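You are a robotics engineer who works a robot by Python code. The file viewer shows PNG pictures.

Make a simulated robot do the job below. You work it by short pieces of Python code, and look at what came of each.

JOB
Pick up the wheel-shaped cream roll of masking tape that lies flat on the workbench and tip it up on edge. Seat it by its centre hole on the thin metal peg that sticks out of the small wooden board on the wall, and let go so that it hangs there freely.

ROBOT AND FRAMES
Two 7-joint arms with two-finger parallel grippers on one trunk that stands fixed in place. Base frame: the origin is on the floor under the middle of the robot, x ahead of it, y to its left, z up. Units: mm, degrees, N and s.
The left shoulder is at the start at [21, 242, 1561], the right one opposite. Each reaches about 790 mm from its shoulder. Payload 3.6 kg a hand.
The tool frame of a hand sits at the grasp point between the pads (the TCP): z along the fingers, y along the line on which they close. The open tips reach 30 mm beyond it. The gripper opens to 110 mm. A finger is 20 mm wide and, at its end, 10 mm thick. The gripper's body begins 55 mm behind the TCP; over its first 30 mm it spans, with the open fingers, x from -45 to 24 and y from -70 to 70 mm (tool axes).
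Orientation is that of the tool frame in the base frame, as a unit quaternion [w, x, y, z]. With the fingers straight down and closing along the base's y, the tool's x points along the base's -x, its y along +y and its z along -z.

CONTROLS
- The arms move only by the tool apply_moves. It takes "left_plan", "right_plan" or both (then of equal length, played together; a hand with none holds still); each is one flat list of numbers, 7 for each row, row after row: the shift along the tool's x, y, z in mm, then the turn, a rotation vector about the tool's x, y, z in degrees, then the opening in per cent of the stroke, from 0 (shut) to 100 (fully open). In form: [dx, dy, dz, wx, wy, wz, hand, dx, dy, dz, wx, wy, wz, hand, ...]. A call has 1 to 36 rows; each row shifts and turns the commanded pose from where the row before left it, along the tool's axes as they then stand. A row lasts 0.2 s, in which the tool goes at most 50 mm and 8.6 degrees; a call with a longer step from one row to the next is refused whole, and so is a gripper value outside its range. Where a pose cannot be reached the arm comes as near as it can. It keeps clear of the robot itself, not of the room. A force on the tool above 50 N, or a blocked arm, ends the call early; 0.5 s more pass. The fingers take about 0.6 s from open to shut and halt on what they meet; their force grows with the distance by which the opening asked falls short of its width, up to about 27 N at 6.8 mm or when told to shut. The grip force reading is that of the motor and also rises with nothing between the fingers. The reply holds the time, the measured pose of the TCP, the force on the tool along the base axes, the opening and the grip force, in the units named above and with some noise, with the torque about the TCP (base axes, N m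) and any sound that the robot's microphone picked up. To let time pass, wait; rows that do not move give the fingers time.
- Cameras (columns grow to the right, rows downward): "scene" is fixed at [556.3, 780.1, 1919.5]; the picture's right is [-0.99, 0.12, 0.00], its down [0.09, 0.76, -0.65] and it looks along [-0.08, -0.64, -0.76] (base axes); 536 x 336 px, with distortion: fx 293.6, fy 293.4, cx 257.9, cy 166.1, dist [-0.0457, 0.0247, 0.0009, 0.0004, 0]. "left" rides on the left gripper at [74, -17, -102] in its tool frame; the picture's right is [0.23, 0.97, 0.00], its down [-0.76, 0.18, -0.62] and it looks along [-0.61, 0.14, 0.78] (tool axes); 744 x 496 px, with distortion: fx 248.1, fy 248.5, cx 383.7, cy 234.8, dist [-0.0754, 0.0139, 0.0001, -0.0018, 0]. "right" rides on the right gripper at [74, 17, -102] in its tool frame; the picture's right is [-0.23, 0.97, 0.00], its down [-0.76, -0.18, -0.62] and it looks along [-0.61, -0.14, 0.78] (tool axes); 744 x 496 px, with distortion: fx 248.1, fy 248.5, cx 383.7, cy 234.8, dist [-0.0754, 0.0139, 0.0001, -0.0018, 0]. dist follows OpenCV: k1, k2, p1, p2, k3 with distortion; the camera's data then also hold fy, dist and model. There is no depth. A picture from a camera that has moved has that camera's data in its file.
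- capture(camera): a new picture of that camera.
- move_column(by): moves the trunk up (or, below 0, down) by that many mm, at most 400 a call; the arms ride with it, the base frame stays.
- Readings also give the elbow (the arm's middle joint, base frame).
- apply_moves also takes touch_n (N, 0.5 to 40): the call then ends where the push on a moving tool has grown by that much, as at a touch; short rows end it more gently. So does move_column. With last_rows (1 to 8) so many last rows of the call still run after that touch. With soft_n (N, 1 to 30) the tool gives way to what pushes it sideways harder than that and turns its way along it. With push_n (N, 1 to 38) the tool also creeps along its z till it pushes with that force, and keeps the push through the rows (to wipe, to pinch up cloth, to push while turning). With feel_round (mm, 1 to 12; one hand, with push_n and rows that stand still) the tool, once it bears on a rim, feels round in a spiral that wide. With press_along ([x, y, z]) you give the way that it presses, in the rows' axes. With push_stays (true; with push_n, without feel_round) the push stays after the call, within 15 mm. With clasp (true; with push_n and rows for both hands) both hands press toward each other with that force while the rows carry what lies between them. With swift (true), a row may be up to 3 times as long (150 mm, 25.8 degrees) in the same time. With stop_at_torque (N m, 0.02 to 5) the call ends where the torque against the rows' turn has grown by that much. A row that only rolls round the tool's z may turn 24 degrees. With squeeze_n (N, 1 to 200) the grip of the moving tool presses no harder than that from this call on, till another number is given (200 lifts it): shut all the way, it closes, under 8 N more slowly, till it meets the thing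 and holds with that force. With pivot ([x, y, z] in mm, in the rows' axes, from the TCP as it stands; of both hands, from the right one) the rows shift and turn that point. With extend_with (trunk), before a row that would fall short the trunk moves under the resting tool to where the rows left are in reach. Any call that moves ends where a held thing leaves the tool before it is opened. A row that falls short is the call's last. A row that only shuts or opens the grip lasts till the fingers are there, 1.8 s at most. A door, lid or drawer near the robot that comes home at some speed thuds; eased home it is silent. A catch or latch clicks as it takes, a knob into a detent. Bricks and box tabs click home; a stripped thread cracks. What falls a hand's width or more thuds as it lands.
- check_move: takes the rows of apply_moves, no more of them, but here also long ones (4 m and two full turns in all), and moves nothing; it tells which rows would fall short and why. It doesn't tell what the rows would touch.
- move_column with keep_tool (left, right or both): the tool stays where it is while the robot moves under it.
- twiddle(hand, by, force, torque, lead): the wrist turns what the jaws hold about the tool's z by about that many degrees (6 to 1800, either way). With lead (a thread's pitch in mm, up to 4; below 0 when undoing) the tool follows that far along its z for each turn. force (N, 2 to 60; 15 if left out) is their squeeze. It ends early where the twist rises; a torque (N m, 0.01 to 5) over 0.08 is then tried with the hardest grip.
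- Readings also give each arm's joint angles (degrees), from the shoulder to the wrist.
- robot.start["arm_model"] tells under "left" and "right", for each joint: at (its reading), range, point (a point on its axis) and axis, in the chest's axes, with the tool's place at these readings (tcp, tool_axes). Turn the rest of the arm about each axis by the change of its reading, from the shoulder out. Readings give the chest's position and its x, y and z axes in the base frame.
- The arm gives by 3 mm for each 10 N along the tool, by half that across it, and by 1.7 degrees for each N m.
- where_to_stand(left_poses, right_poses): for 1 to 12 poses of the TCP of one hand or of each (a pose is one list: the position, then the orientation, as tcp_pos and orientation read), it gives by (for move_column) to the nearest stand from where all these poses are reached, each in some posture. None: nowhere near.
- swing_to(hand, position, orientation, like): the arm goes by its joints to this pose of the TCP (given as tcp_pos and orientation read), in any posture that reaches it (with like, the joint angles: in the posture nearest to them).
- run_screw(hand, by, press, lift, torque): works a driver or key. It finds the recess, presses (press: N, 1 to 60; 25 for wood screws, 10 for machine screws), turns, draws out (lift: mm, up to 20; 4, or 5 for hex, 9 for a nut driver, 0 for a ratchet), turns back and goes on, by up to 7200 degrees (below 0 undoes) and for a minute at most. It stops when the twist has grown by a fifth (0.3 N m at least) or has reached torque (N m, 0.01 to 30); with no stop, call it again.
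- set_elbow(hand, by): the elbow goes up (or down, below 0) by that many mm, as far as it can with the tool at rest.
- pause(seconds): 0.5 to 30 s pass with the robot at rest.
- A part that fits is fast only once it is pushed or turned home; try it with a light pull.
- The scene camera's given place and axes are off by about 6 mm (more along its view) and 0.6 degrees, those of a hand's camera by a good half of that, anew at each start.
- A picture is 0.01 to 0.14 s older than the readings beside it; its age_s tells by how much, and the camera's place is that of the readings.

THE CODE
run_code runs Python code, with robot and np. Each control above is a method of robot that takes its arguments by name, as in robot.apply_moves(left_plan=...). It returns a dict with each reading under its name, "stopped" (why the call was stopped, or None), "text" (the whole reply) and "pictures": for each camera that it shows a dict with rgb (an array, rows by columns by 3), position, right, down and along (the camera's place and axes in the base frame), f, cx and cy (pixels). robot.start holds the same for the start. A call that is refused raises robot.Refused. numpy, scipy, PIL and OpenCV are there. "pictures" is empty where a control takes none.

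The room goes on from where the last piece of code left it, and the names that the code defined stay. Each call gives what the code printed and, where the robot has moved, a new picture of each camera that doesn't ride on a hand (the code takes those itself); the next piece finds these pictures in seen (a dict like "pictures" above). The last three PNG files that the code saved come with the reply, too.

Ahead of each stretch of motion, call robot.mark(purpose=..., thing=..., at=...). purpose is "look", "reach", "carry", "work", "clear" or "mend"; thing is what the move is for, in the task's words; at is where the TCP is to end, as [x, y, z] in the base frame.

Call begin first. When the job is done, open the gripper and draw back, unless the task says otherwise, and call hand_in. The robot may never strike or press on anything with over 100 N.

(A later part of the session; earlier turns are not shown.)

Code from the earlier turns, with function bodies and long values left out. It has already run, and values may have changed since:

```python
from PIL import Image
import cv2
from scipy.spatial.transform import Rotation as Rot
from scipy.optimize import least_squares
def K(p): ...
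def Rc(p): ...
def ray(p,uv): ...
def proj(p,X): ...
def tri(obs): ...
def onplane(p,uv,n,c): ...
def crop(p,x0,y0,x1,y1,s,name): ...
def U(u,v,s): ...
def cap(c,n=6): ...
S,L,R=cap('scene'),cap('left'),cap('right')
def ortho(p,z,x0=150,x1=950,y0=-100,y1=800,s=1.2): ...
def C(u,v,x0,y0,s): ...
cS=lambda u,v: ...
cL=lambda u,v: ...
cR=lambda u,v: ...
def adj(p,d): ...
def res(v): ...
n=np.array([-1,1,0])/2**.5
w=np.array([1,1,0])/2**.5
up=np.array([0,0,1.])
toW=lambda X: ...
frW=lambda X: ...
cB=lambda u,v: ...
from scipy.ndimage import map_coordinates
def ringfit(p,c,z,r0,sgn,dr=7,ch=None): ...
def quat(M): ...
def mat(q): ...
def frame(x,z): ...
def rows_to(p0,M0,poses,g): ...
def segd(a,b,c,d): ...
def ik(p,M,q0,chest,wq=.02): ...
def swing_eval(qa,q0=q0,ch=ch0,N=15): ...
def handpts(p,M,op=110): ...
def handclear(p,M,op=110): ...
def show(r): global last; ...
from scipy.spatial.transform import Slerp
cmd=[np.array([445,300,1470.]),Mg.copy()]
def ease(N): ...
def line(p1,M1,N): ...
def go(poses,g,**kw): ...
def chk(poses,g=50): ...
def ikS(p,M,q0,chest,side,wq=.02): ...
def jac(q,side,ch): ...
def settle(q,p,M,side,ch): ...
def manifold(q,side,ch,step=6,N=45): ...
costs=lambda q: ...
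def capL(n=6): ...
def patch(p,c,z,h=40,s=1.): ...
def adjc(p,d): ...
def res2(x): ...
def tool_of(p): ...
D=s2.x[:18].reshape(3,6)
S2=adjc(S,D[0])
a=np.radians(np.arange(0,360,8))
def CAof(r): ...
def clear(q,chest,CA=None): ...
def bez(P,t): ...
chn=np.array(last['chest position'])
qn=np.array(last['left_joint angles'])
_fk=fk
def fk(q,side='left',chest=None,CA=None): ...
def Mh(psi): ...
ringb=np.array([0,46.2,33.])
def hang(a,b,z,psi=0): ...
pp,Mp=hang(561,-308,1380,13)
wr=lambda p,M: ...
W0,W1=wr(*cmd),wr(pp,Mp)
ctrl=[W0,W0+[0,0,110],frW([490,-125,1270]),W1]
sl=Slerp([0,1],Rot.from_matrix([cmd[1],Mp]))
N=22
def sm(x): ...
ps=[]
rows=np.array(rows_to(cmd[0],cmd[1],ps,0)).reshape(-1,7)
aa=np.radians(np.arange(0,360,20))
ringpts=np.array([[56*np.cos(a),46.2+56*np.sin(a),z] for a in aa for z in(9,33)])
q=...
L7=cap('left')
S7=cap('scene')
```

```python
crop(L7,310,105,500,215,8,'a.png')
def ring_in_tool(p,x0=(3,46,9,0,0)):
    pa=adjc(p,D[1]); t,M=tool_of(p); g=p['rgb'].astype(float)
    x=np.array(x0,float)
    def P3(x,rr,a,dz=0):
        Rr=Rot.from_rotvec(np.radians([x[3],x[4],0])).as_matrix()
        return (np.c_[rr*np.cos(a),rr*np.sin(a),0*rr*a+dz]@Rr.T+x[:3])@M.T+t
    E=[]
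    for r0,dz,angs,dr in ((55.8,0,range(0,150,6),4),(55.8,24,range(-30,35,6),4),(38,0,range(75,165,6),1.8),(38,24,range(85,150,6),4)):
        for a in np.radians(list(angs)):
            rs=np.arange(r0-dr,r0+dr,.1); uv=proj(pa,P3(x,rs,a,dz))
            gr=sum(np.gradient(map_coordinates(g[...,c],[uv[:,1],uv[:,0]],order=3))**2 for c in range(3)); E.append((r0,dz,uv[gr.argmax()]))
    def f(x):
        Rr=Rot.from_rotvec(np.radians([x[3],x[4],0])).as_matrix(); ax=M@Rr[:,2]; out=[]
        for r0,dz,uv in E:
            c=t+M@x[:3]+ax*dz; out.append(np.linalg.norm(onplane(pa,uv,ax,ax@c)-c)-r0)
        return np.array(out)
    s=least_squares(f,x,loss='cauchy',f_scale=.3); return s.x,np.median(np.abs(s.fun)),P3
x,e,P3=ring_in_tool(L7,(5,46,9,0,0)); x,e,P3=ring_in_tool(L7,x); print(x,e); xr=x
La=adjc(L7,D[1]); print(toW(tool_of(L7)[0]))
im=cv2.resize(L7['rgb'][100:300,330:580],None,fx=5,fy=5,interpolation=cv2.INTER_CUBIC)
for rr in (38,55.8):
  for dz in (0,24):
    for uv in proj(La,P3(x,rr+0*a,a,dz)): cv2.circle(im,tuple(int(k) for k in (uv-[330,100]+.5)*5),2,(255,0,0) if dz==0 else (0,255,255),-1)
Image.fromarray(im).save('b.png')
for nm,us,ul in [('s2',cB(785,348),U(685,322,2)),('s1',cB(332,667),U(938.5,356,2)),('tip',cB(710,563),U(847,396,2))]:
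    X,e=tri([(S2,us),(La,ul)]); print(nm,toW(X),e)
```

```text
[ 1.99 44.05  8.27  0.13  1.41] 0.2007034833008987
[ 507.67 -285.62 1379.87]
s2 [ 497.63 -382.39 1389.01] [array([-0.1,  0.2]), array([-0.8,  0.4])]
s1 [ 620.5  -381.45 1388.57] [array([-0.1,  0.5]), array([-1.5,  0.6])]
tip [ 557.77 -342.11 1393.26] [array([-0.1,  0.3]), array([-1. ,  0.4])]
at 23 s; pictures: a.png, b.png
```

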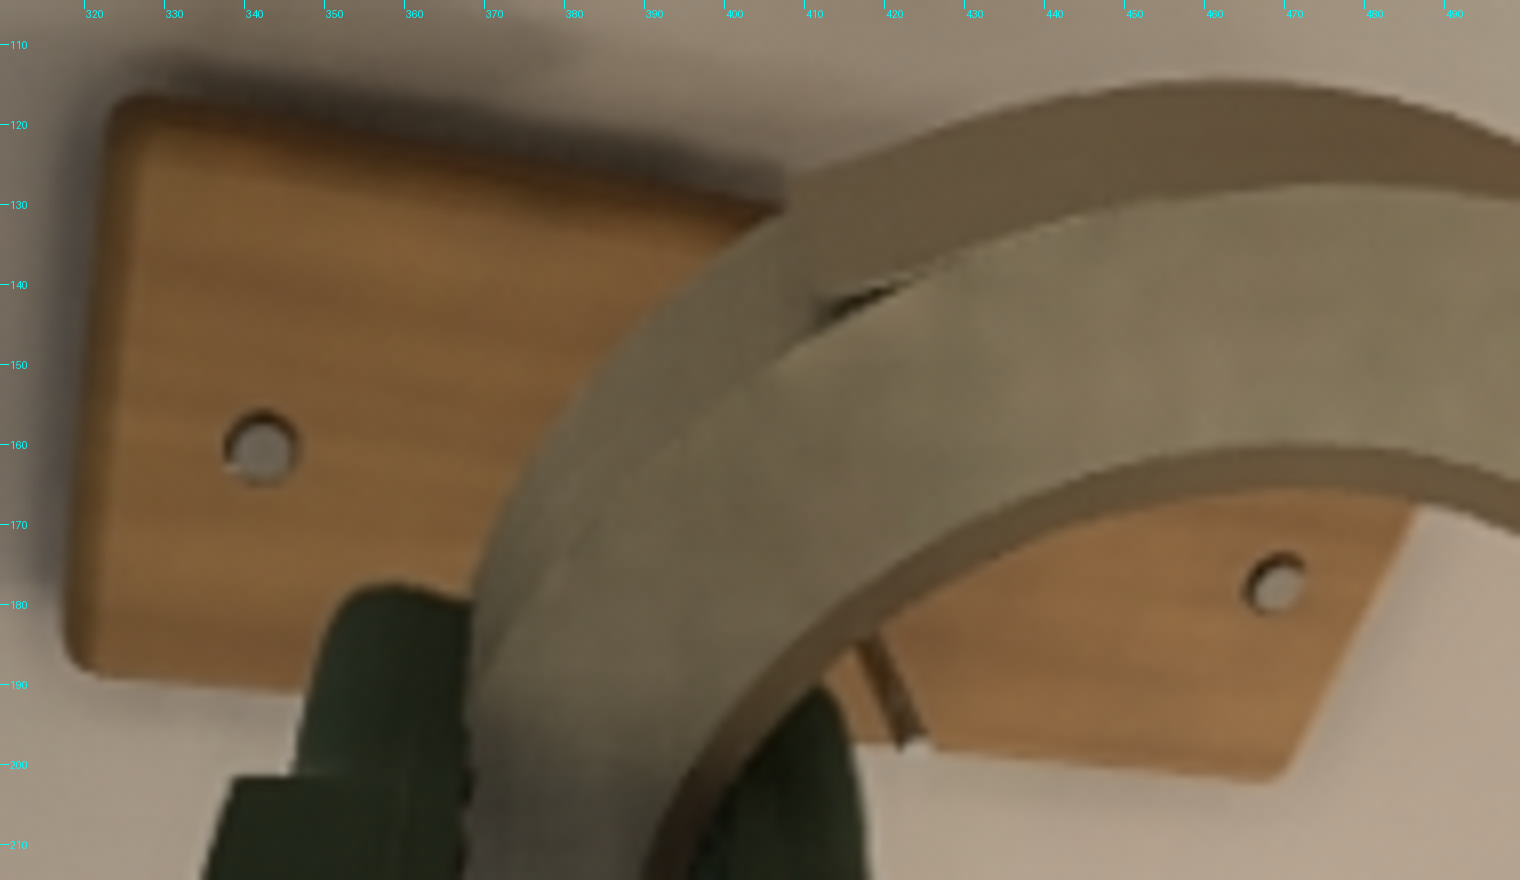

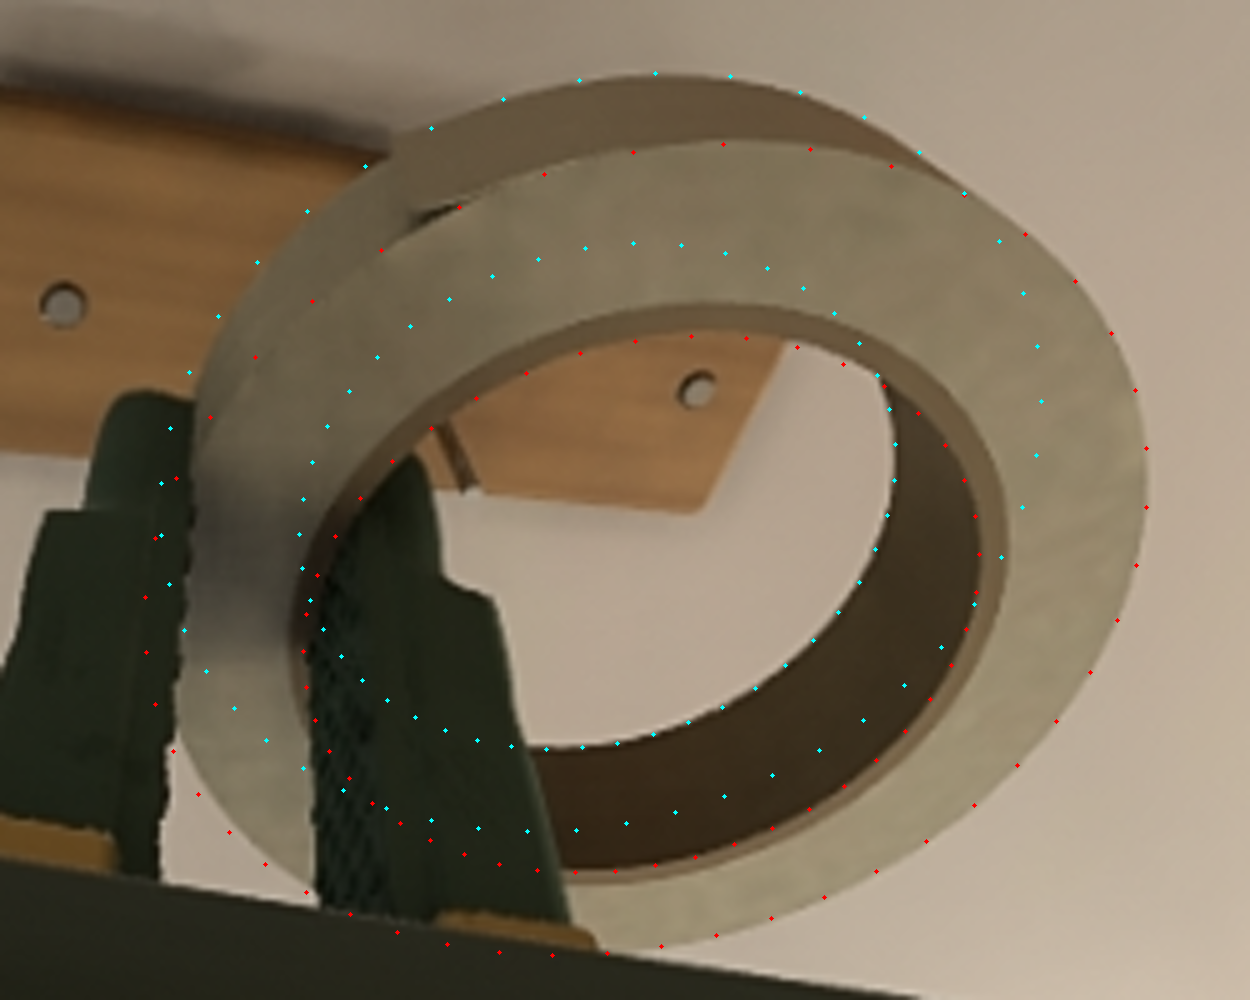

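```python
th=np.radians(7); Mh2=frame(-up,frW([0,-np.cos(th),-np.sin(th)]))
seat=np.array([3-38,46,34.])   # top of the hole at the far face, tool frame
tgt=frW([559,-375,1390.9+6]); s0=cmd[0]+cmd[1]@seat
ctrl=[s0,frW([559,-335,1405]),tgt]; sl=Slerp([0,1],Rot.from_matrix([cmd[1],Mh2]))
ps=[]
for s in ease(10):
    M=sl(min(1,s)).as_matrix(); ps.append((bez(ctrl,s)-M@seat,M))
    print(toW(bez(ctrl,s)),toW(ringpts@M.T+ps[-1][0])[:,1].min().round(1))
if 'fall short' not in chk(ps,0):
    r=go(ps,0)
    L8=cap('left'); crop(L8,280,90,600,320,4,'a.png'); S8=cap('scene'); crop(S8,150,80,260,180,9,'b.png')
```

```text
[ 560.83 -311.7  1413.99] -322.3
[ 560.53 -316.13 1412.39] -325.5
[ 560.18 -322.24 1410.33] -330.0
[ 559.82 -329.83 1407.96] -335.6
[ 559.51 -338.5  1405.48] -342.6
[ 559.27 -347.7  1403.06] -350.3
[ 559.12 -356.68 1400.88] -358.4
[ 559.04 -364.68 1399.07] -366.1
[ 559.01 -370.96 1397.73] -372.4
[ 559.  -375.  1396.9] -376.6
every row is in reach
clock: 25.6
left_tcp_pos: [601.9, 123.1, 1364.4]
left_orientation: [0.614, 0.287, 0.691, -0.251]
left_wrist_force: [1.2, -0.4, -1.5]
left_ft_torque: [-0.02, 0.04, 0.0]
left_gripper_width: 16.0
left_grasp_force: 27.3
left_joint angles: [48.4, -2.4, 4.9, 99.0, 73.5, -90.9, -2.0]
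left_elbow: [275.1, 231.5, 1170.5]
right_tcp_pos: [268.3, 150.8, 1425.2]
right_orientation: [0.0, 0.001, 1.0, 0.001]
right_wrist_force: [0.2, 0.6, -0.2]
right_ft_torque: [0.01, 0.0, -0.03]
right_gripper_width: 110.2
right_grasp_force: 0.0
right_joint angles: [139.0, -14.5, -89.9, 71.3, -80.8, 114.0, -130.3]
right_elbow: [237.1, -133.6, 1578.3]
left joints allow a turn about the tool's z of: [180.0, -180.0]
trunk travel left (down, up): [-477.0, 286.0]
chest position: [14.1, 0.6, 1363.2]
chest axes: [[0.9993, 0.0, -0.0362], [0.0, 1.0, 0.0], [0.0362, 0.0, 0.9993]]
stops so far: 1
room tcp [ 512.65 -338.56 1364.4 ] elbow [ 358.22  -30.83 1170.5 ] {'up': 252, 'fore': 176, 'hand': 186, 'cam': 252}
at 26 s; pictures: scene, a.png, b.png
```

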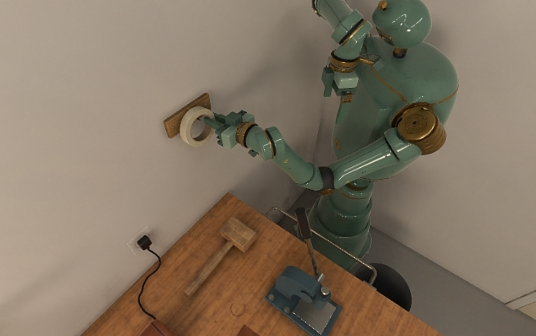

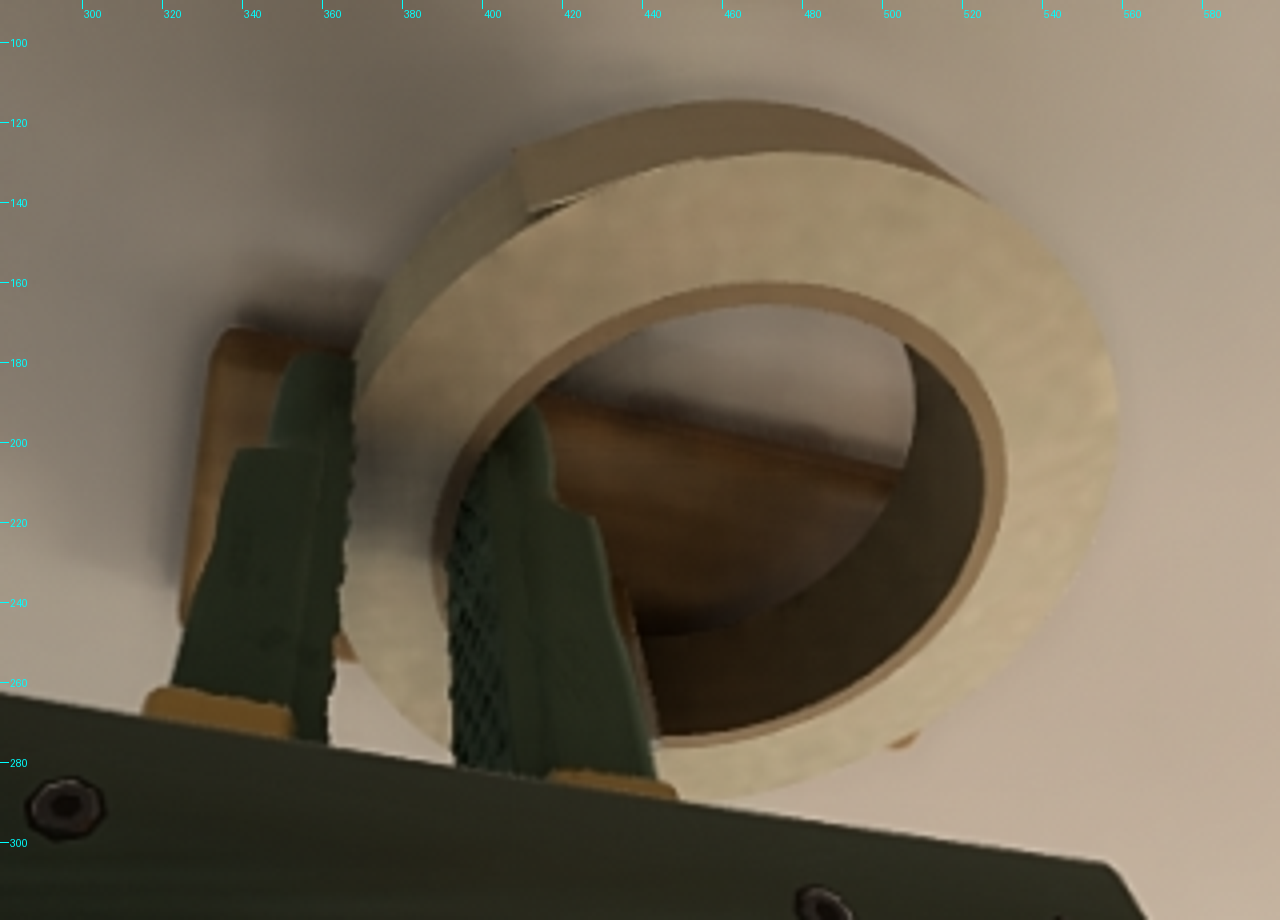

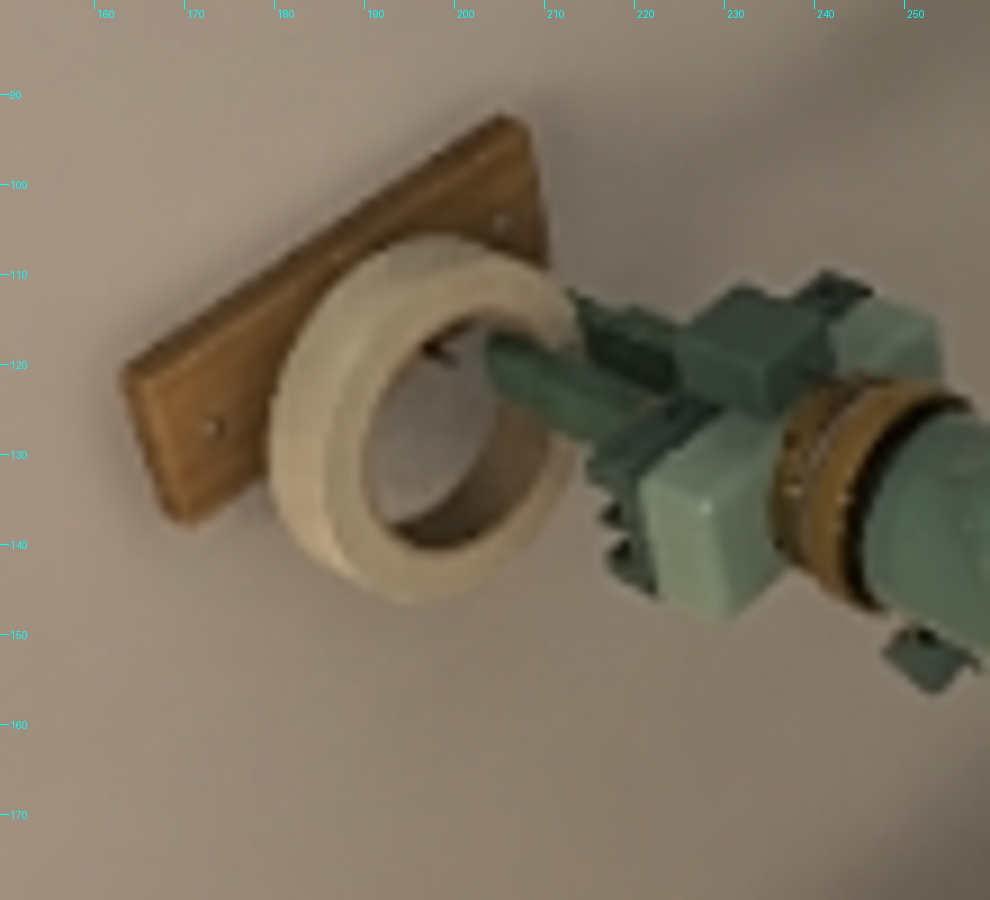

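```python
La8=adjc(L8,D[1]); t8,M8=tool_of(L8); print(toW(t8),toW(cmd[0]))
X,e=tri([(S2,cB(710,563)),(La,C(915,750,310,105,8)),(La8,C(652,747,280,90,4))]); print('tip',toW(X),e,'in tool',M8.T@(X-t8))
def overlay(p,rgb,x0,y0,x1,y1,s,t,M,name):
    im=cv2.resize(((rgb[y0:y1,x0:x1]/255.)**.7*255).astype(np.uint8),None,fx=s,fy=s,interpolation=cv2.INTER_CUBIC)
    for rr in (38,55.8):
      for z in (10,34):
        for uv in proj(p,np.c_[3+rr*np.cos(a),46+rr*np.sin(a),0*a+z]@M.T+t): cv2.circle(im,tuple(int(k) for k in (uv-[x0,y0]+.5)*s),2,(255,0,0) if z==10 else (0,255,255),-1)
    for uv in proj(p,frW(np.linspace([559,-383.5,1388.5],[558.3,-342,1394],6))): cv2.circle(im,tuple(int(k) for k in (uv-[x0,y0]+.5)*s),2,(255,255,0),-1)
    Image.fromarray(im).save(name)
overlay(La8,L8['rgb'],330,100,580,300,5,t8,M8,'a.png'); overlay(S2,S8['rgb'],160,85,235,155,14,t8,M8,'b.png')
```

```text
[ 513.72 -336.72 1363.57] [ 513.   -336.99 1366.3 ]
tip [ 558.89 -341.53 1393.46] [array([-0.3,  0.5]), array([-0.1,  0.7]), array([-2.2, -0. ])] in tool [-30.08  45.28   1.39]
at 26 s; pictures: a.png, b.png
```

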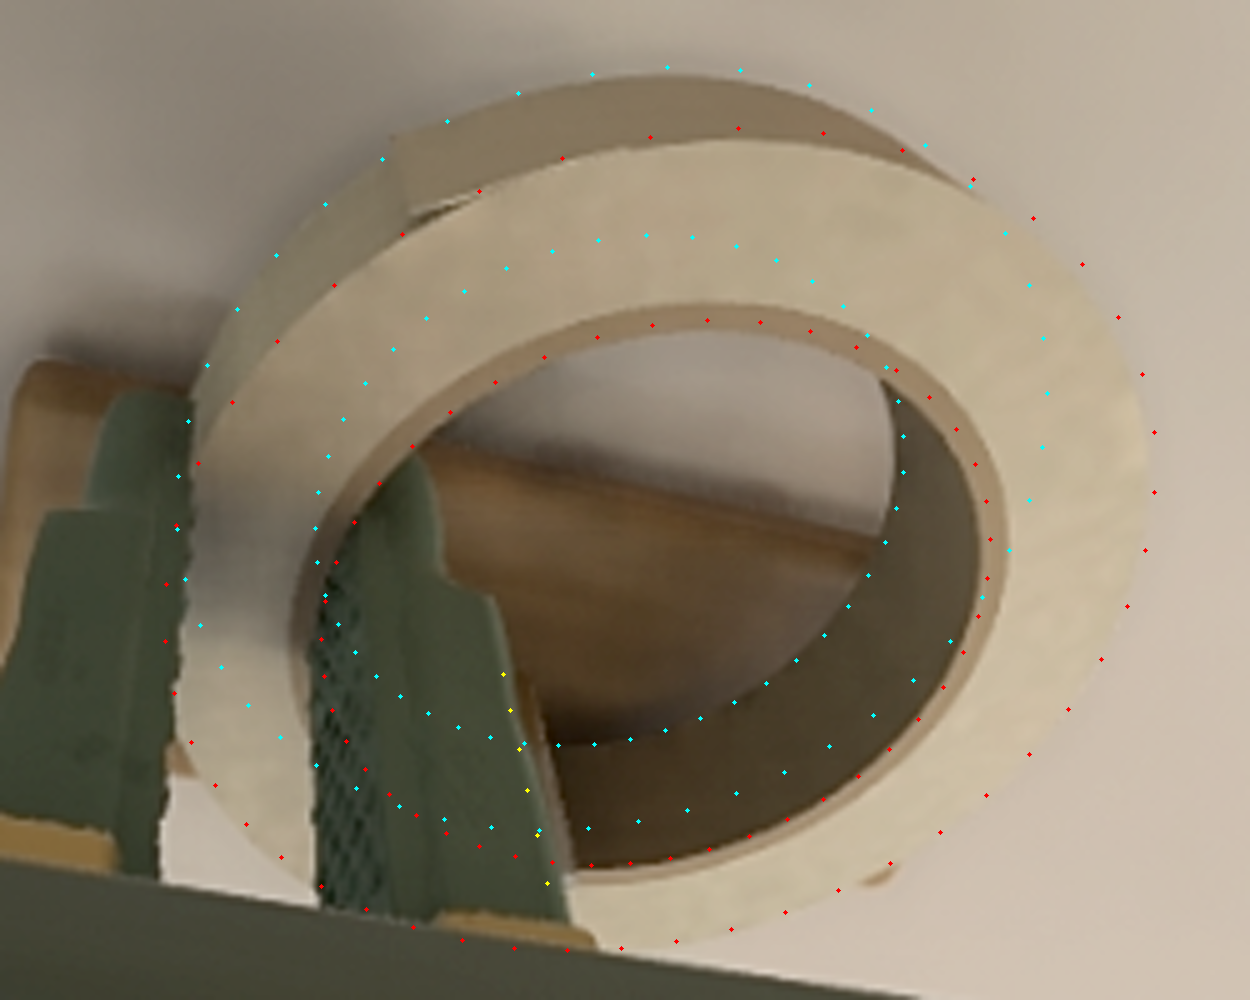

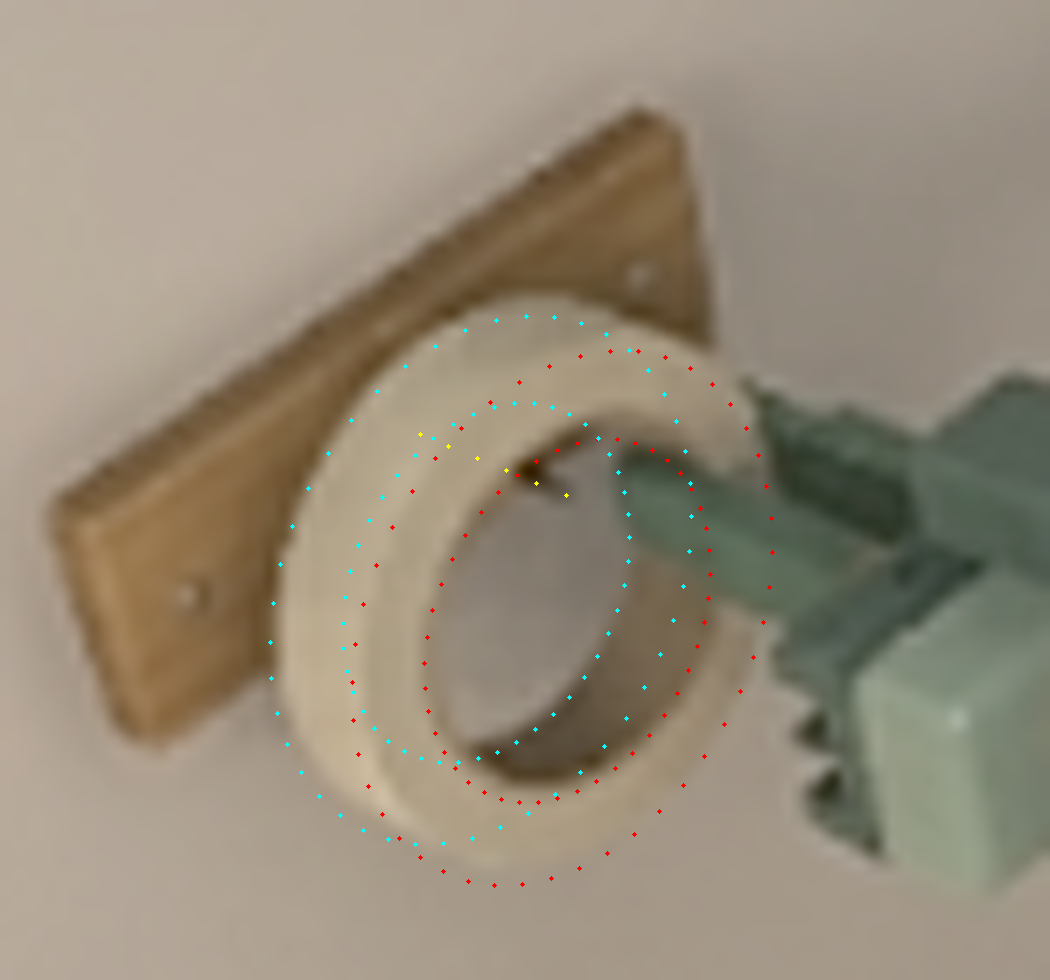

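```python
c0=cmd[0].copy()
ps=[(c0+frW(d),Mh2) for d in [[1,-1.2,-1],[2,-2.4,-2],[2.5,-3,-3]]+[[2.5,-3,-3-.8*k] for k in range(1,9)]]
r=go(ps,0,touch_n=1.5)
r=robot.pause(seconds=0.5); print(r['left_mean force'],r['left_ft_torque'],toW(r['left_tcp_pos']))
L9=cap('left'); crop(L9,280,90,600,320,4,'a.png'); S9=cap('scene'); crop(S9,150,80,260,180,9,'b.png'); print(toW(tool_of(L9)[0]))
```

```text
clock: 27.8
left_tcp_pos: [606.9, 123.5, 1359.2]
left_orientation: [0.615, 0.285, 0.691, -0.25]
left_wrist_force: [0.8, 0.6, -0.5]
left_ft_torque: [-0.02, 0.08, -0.03]
left_gripper_width: 16.0
left_grasp_force: 26.4
left_joint angles: [48.5, -3.0, 5.6, 97.8, 73.1, -90.5, -3.5]
left_elbow: [277.9, 225.6, 1169.4]
right_tcp_pos: [268.3, 150.9, 1425.1]
right_orientation: [0.0, 0.001, 1.0, 0.001]
right_wrist_force: [-0.4, 0.6, -0.5]
right_ft_torque: [-0.05, 0.0, 0.0]
right_gripper_width: 110.2
right_grasp_force: 0.1
right_joint angles: [139.0, -14.5, -89.8, 71.3, -80.8, 114.0, -130.3]
right_elbow: [237.1, -133.6, 1578.3]
left joints allow a turn about the tool's z of: [180.0, -180.0]
trunk travel left (down, up): [-477.0, 286.0]
chest position: [14.1, 0.7, 1363.3]
chest axes: [[0.9993, 0.0, -0.0362], [0.0, 1.0, -0.0001], [0.0362, 0.0001, 0.9993]]
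stops so far: 1
stopped in row 8 (left hand): the force on the tool changed by as much as was asked; the commanded pose now lies on the row's line, as far along as the tool got
room tcp [ 516.47 -341.82 1359.2 ] elbow [ 356.03  -36.98 1169.4 ] {'up': 254, 'fore': 176, 'hand': 186, 'cam': 253}
[-0.19, -0.11, -1.05] [0.0, 0.04, 0.03] [ 516.33 -341.82 1359.3 ]
[ 515.74 -339.36 1360.53]
at 28 s; pictures: scene, a.png, b.png
```

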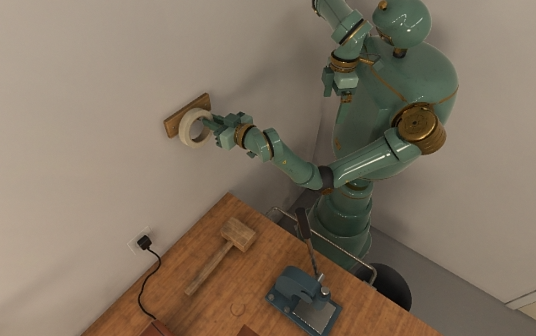

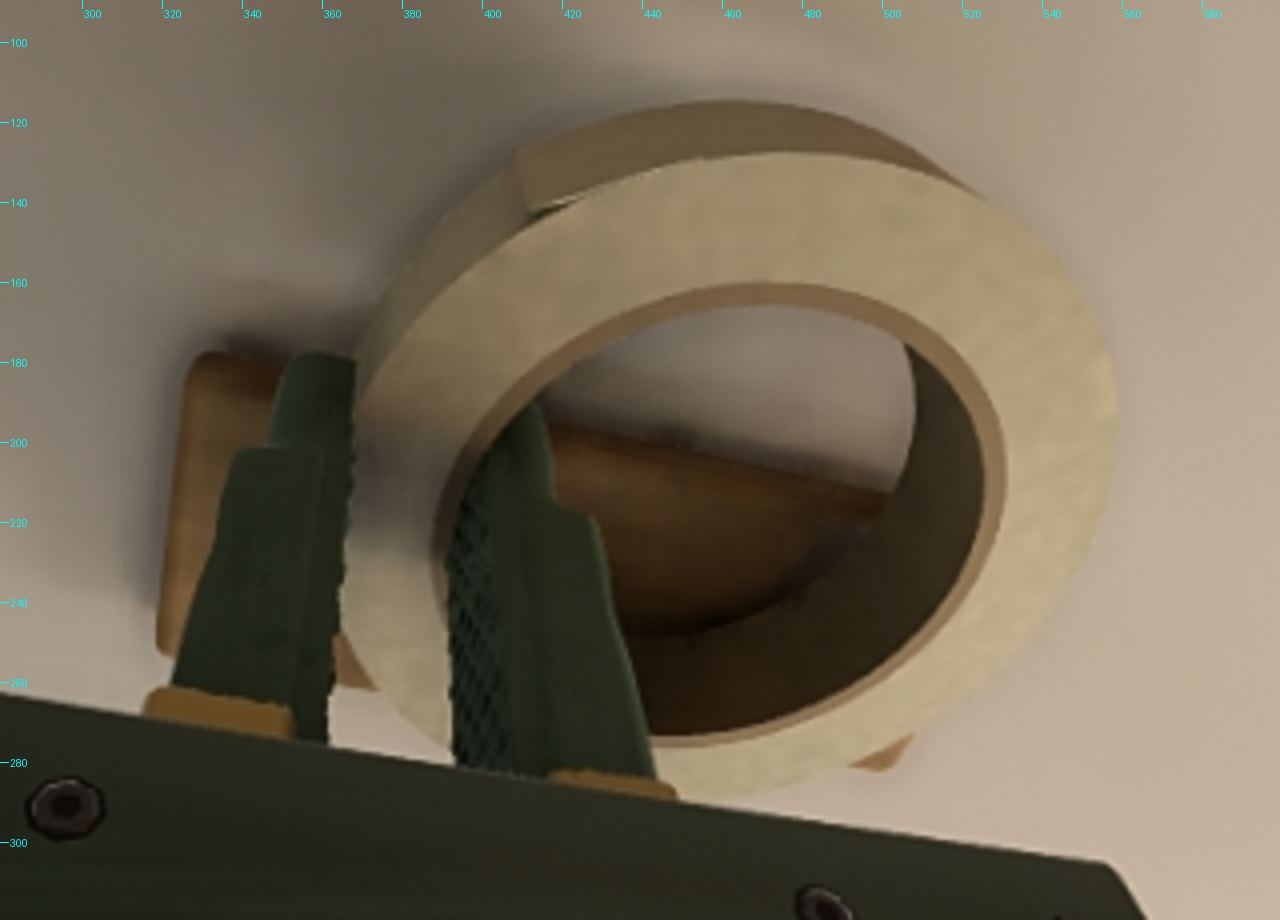

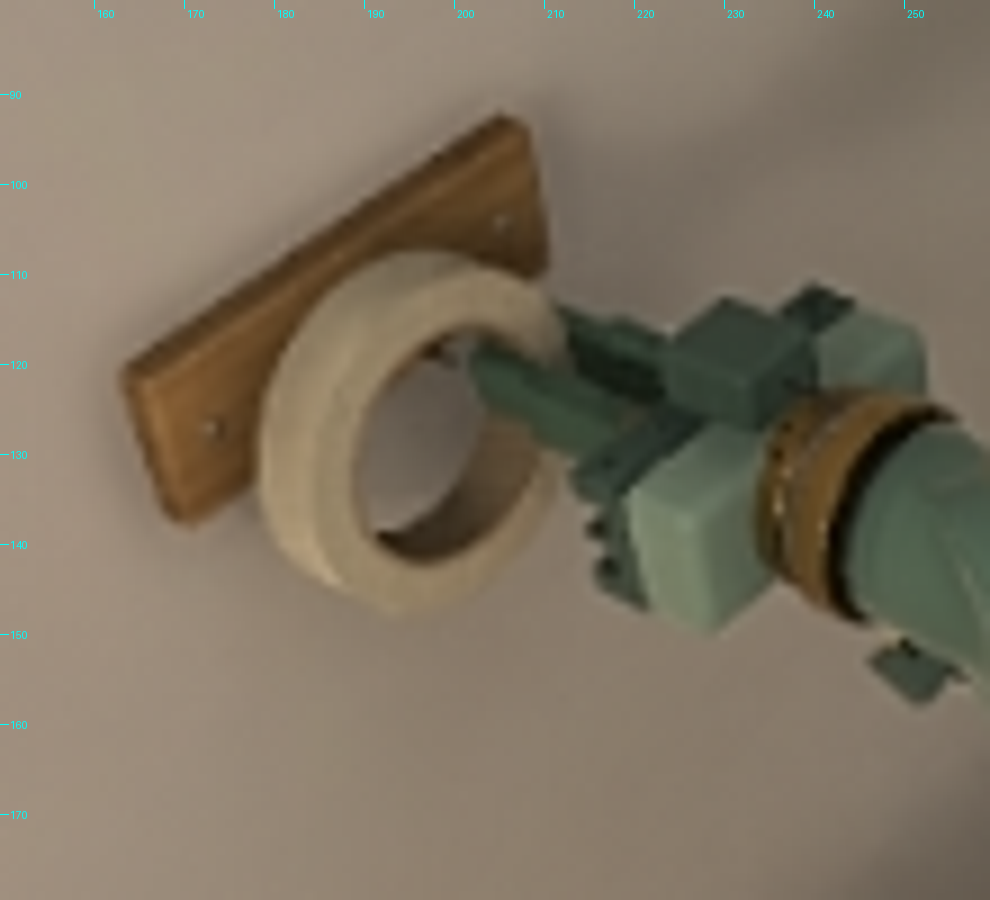

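```python
cmd[:]=[c0+frW([2.5,-3,-6]),Mh2]
c1=cmd[0].copy()
r=go([(c1+[0,0,-.7],Mh2)]+[(c1+[0,0,-1.3],Mh2)]*4,0)
L10=cap('left'); crop(L10,280,90,600,320,4,'a.png'); print(toW(tool_of(L10)[0]))
```

```text
clock: 29.4
left_tcp_pos: [605.1, 123.5, 1360.7]
left_orientation: [0.615, 0.288, 0.69, -0.25]
left_wrist_force: [1.6, -1.2, 2.2]
left_mean force: [0.96, -0.52, 1.65]
left_ft_torque: [0.1, -0.05, -0.03]
left_gripper_width: 16.0
left_grasp_force: 27.2
left_joint angles: [48.3, -3.0, 5.6, 98.0, 73.3, -90.5, -3.7]
left_elbow: [279.5, 226.4, 1169.0]
right_tcp_pos: [268.2, 150.8, 1425.2]
right_orientation: [0.0, 0.001, 1.0, 0.001]
right_wrist_force: [0.7, -0.4, -0.9]
right_mean force: [0.04, -0.12, -0.24]
right_ft_torque: [0.04, -0.01, 0.01]
right_gripper_width: 110.2
right_grasp_force: 0.0
right_joint angles: [139.0, -14.5, -89.8, 71.3, -80.8, 113.9, -130.3]
right_elbow: [237.1, -133.6, 1578.3]
left joints allow a turn about the tool's z of: [180.0, -180.0]
trunk travel left (down, up): [-477.0, 286.0]
chest position: [14.0, 0.7, 1363.3]
chest axes: [[0.9993, 0.0, -0.0361], [0.0, 1.0, 0.0], [0.0361, 0.0, 0.9993]]
stops so far: 1
room tcp [ 515.2  -340.54 1360.7 ] elbow [ 357.73  -37.55 1169.  ] {'up': 254, 'fore': 176, 'hand': 185, 'cam': 253}
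[ 515.87 -338.98 1360.47]
at 29 s; pictures: scene, a.png
```

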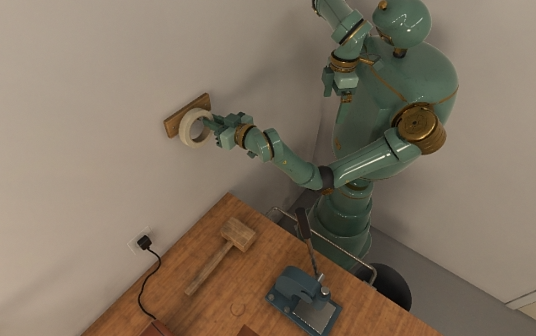

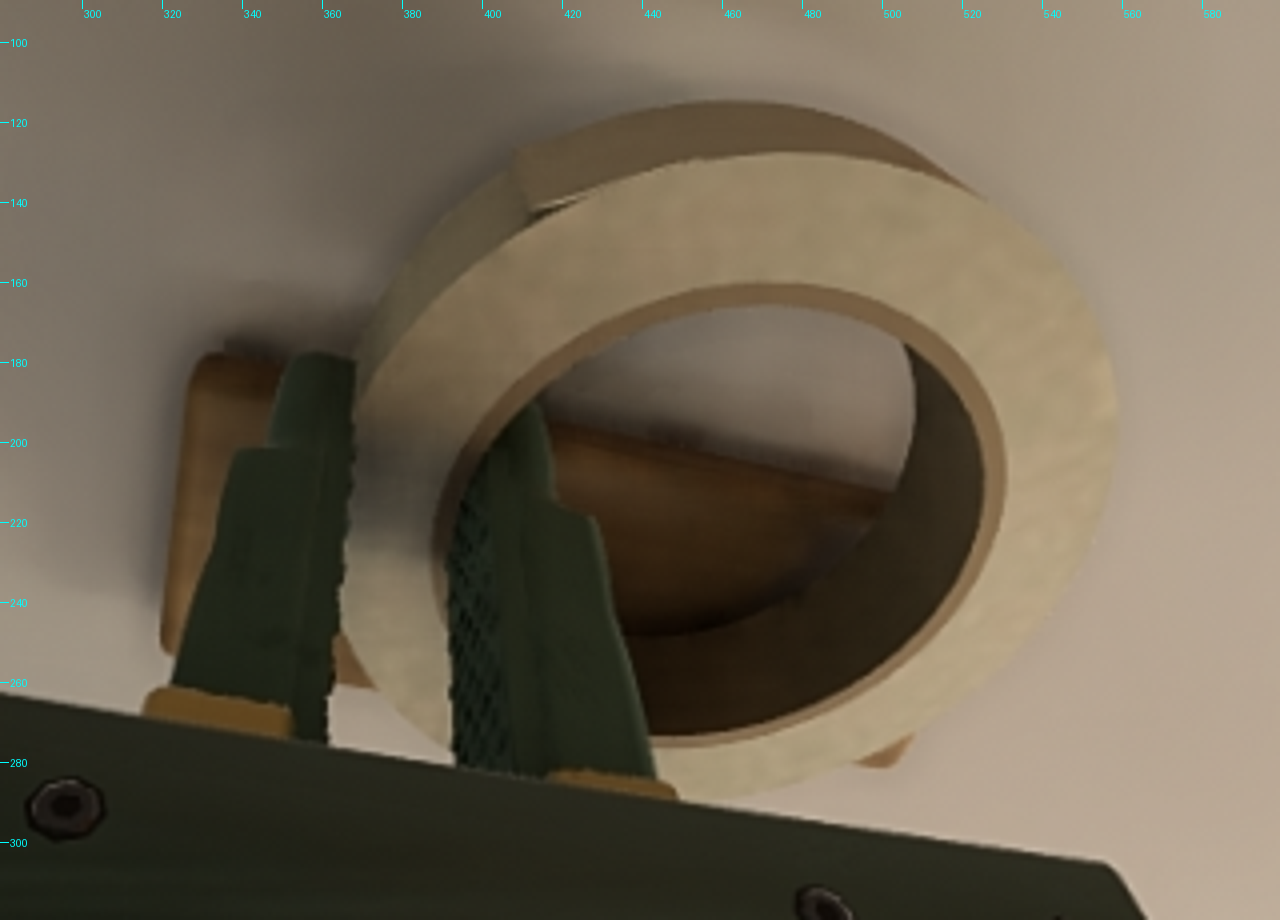

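```python
pe=frW([503,-235,1372]); ps8=np.radians(8); Me=frame(-up,frW([np.sin(ps8),-np.cos(ps8),-np.tan(th)]))
c1=cmd[0].copy(); back=-Mh2[:,2]
ctrl=[c1,c1+35*back,c1+70*back,pe]; sl=Slerp([0,1],Rot.from_matrix([Mh2,Me]))
ss=ease(10)
ps=[(c1,Mh2)]*3+[(bez(ctrl,s),sl(sm((s-.3)/.7)).as_matrix()) for s in ss]
g=[22,42,42]+[42 if s<.55 else min(100,42+58*(s-.5)/.35) for s in ss]
if 'fall short' not in chk(ps):
    robot.mark(purpose='clear',thing='roll of masking tape',at=[float(x) for x in pe])
    r=go(ps,g)
    L11=cap('left'); crop(L11,280,60,600,300,4,'a.png'); S11=cap('scene'); crop(S11,150,80,260,180,9,'b.png')
```

```text
every row is in reach
clock: 32.8
left_tcp_pos: [521.4, 188.9, 1372.0]
left_orientation: [0.628, 0.236, 0.711, -0.211]
left_wrist_force: [0.3, -0.9, -0.7]
left_ft_torque: [0.03, -0.01, 0.0]
left_gripper_width: 110.1
left_grasp_force: 0.1
left_joint angles: [39.9, 5.2, 8.6, 121.5, 77.8, -101.0, 15.8]
left_elbow: [246.8, 275.8, 1134.4]
right_tcp_pos: [267.9, 151.0, 1425.2]
right_orientation: [0.0, 0.001, 1.0, 0.001]
right_wrist_force: [-0.1, -0.1, 0.7]
right_ft_torque: [0.0, 0.0, -0.02]
right_gripper_width: 110.2
right_grasp_force: 0.1
right_joint angles: [139.0, -14.5, -89.8, 71.2, -80.8, 114.0, -130.3]
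right_elbow: [233.5, -134.1, 1580.1]
left joints allow a turn about the tool's z of: [320.0, -160.0]
trunk travel left (down, up): [-477.0, 286.0]
chest position: [13.8, 0.9, 1363.2]
chest axes: [[0.9994, 0.0, -0.036], [0.0, 1.0, -0.0002], [0.036, 0.0002, 0.9994]]
stops so far: 1
room tcp [ 502.26 -235.11 1372.  ] elbow [ 369.53   20.51 1134.4 ] {'up': 232, 'fore': 142, 'hand': 146, 'cam': 183}
at 33 s; pictures: scene, a.png, b.png
```

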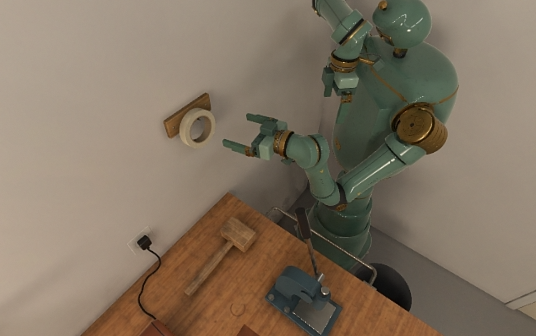

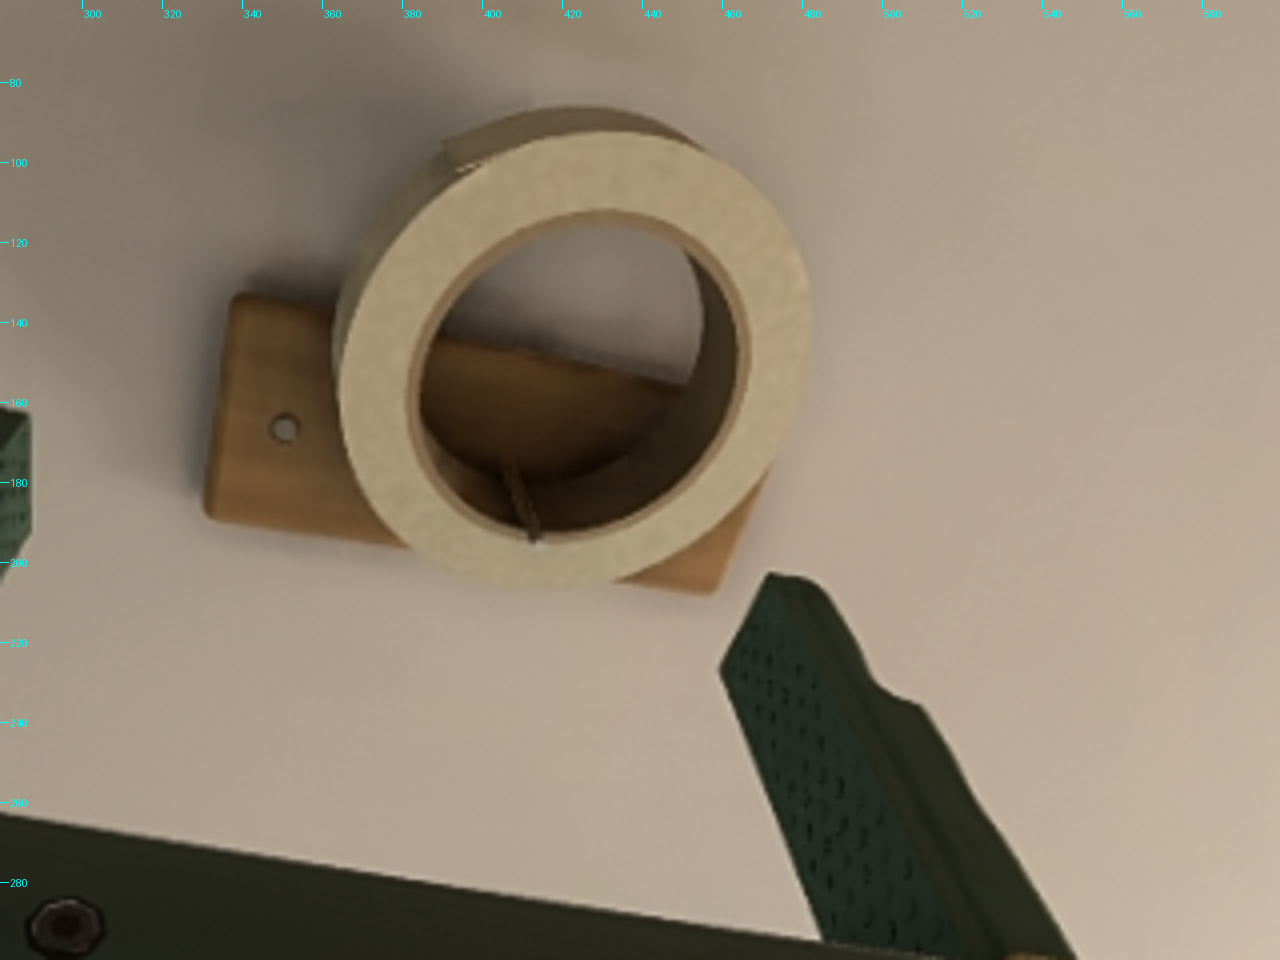

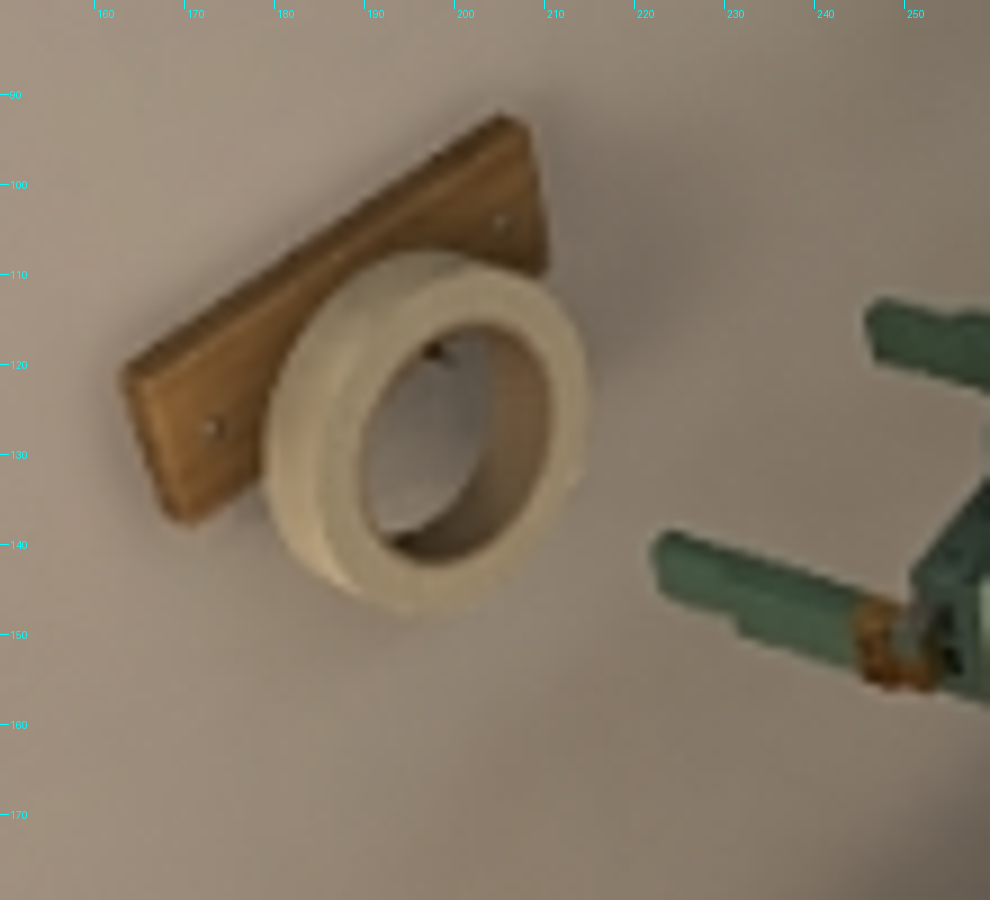

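```python
r=robot.pause(seconds=2); print(r['stopped'],[k for k in r if 'sound' in k])
L12=cap('left'); S12=cap('scene')
print('roll change',np.abs(L12['rgb'][80:210,355:490].astype(int)-L11['rgb'][80:210,355:490]).mean())
crop(L12,280,60,600,300,4,'a.png')
Image.fromarray(np.hstack([S['rgb'][60:,100:400],S12['rgb'][60:,100:400]])).resize((1500,690),Image.LANCZOS).save('b.png')
```

```text
None []
roll change 5.876657169990503
at 35 s; pictures: scene, a.png, b.png
```

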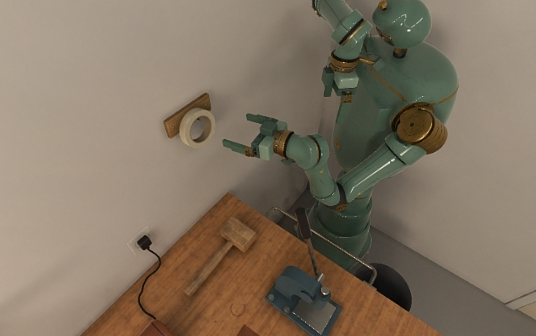

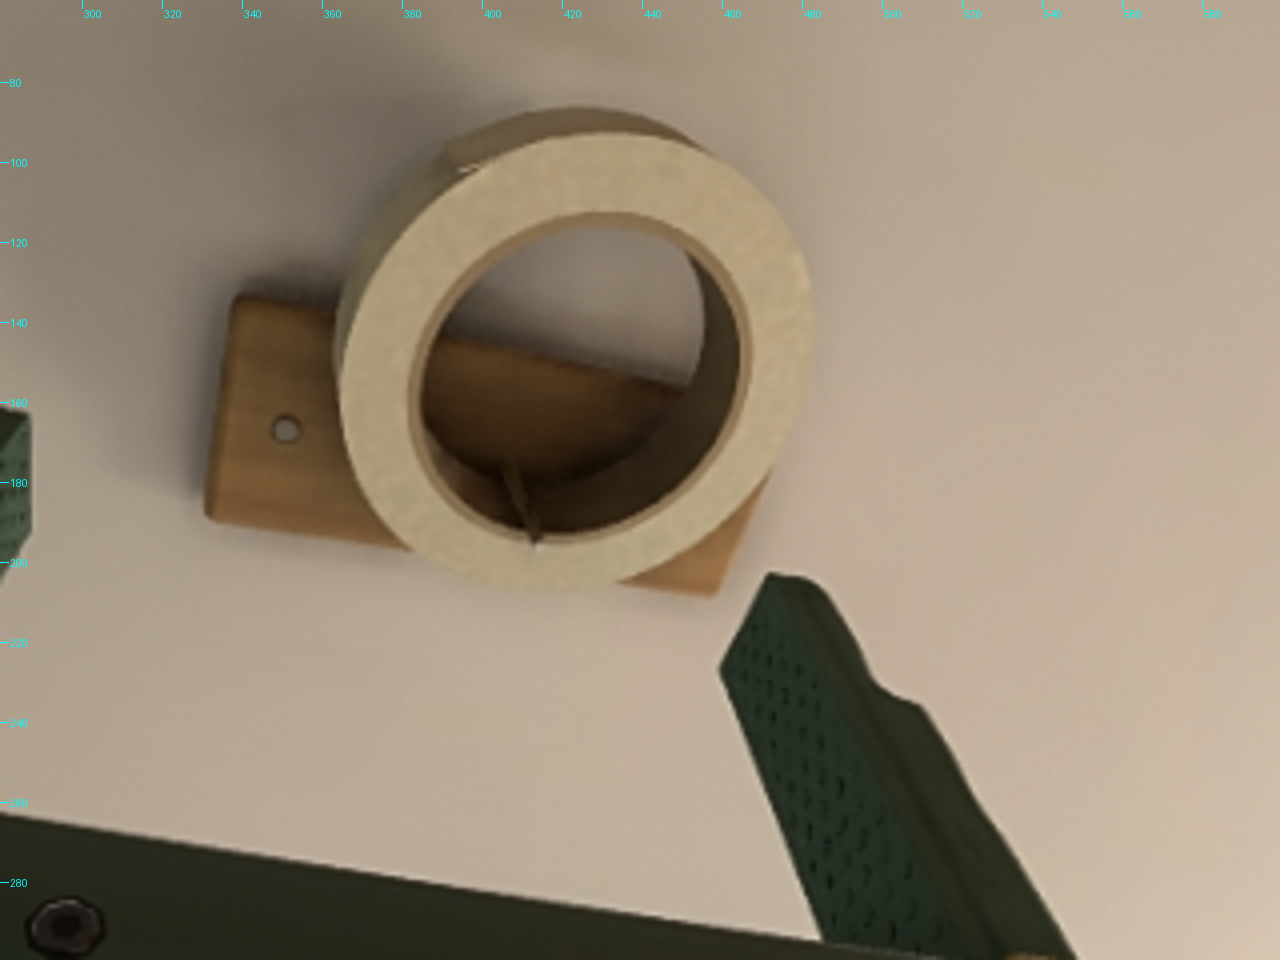

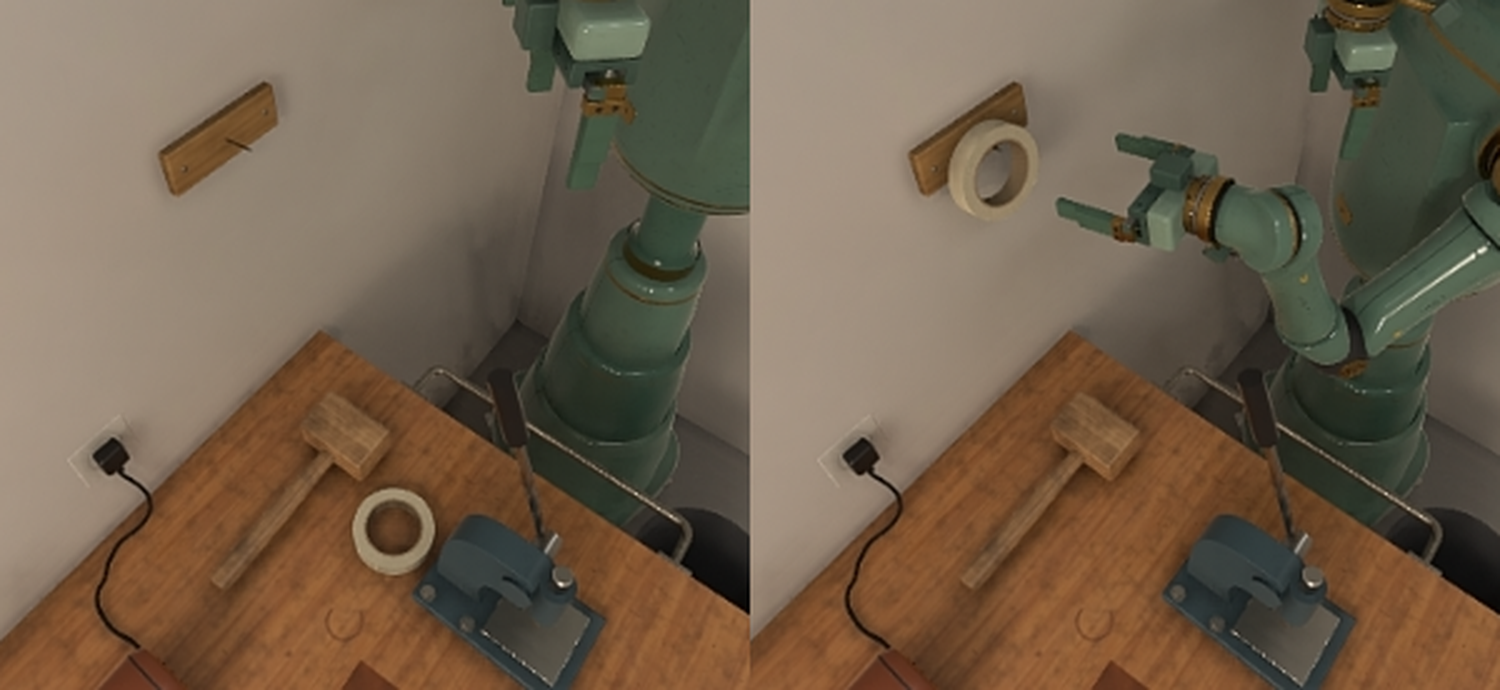

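Request:
hand_in()

```text
Handed in.
```

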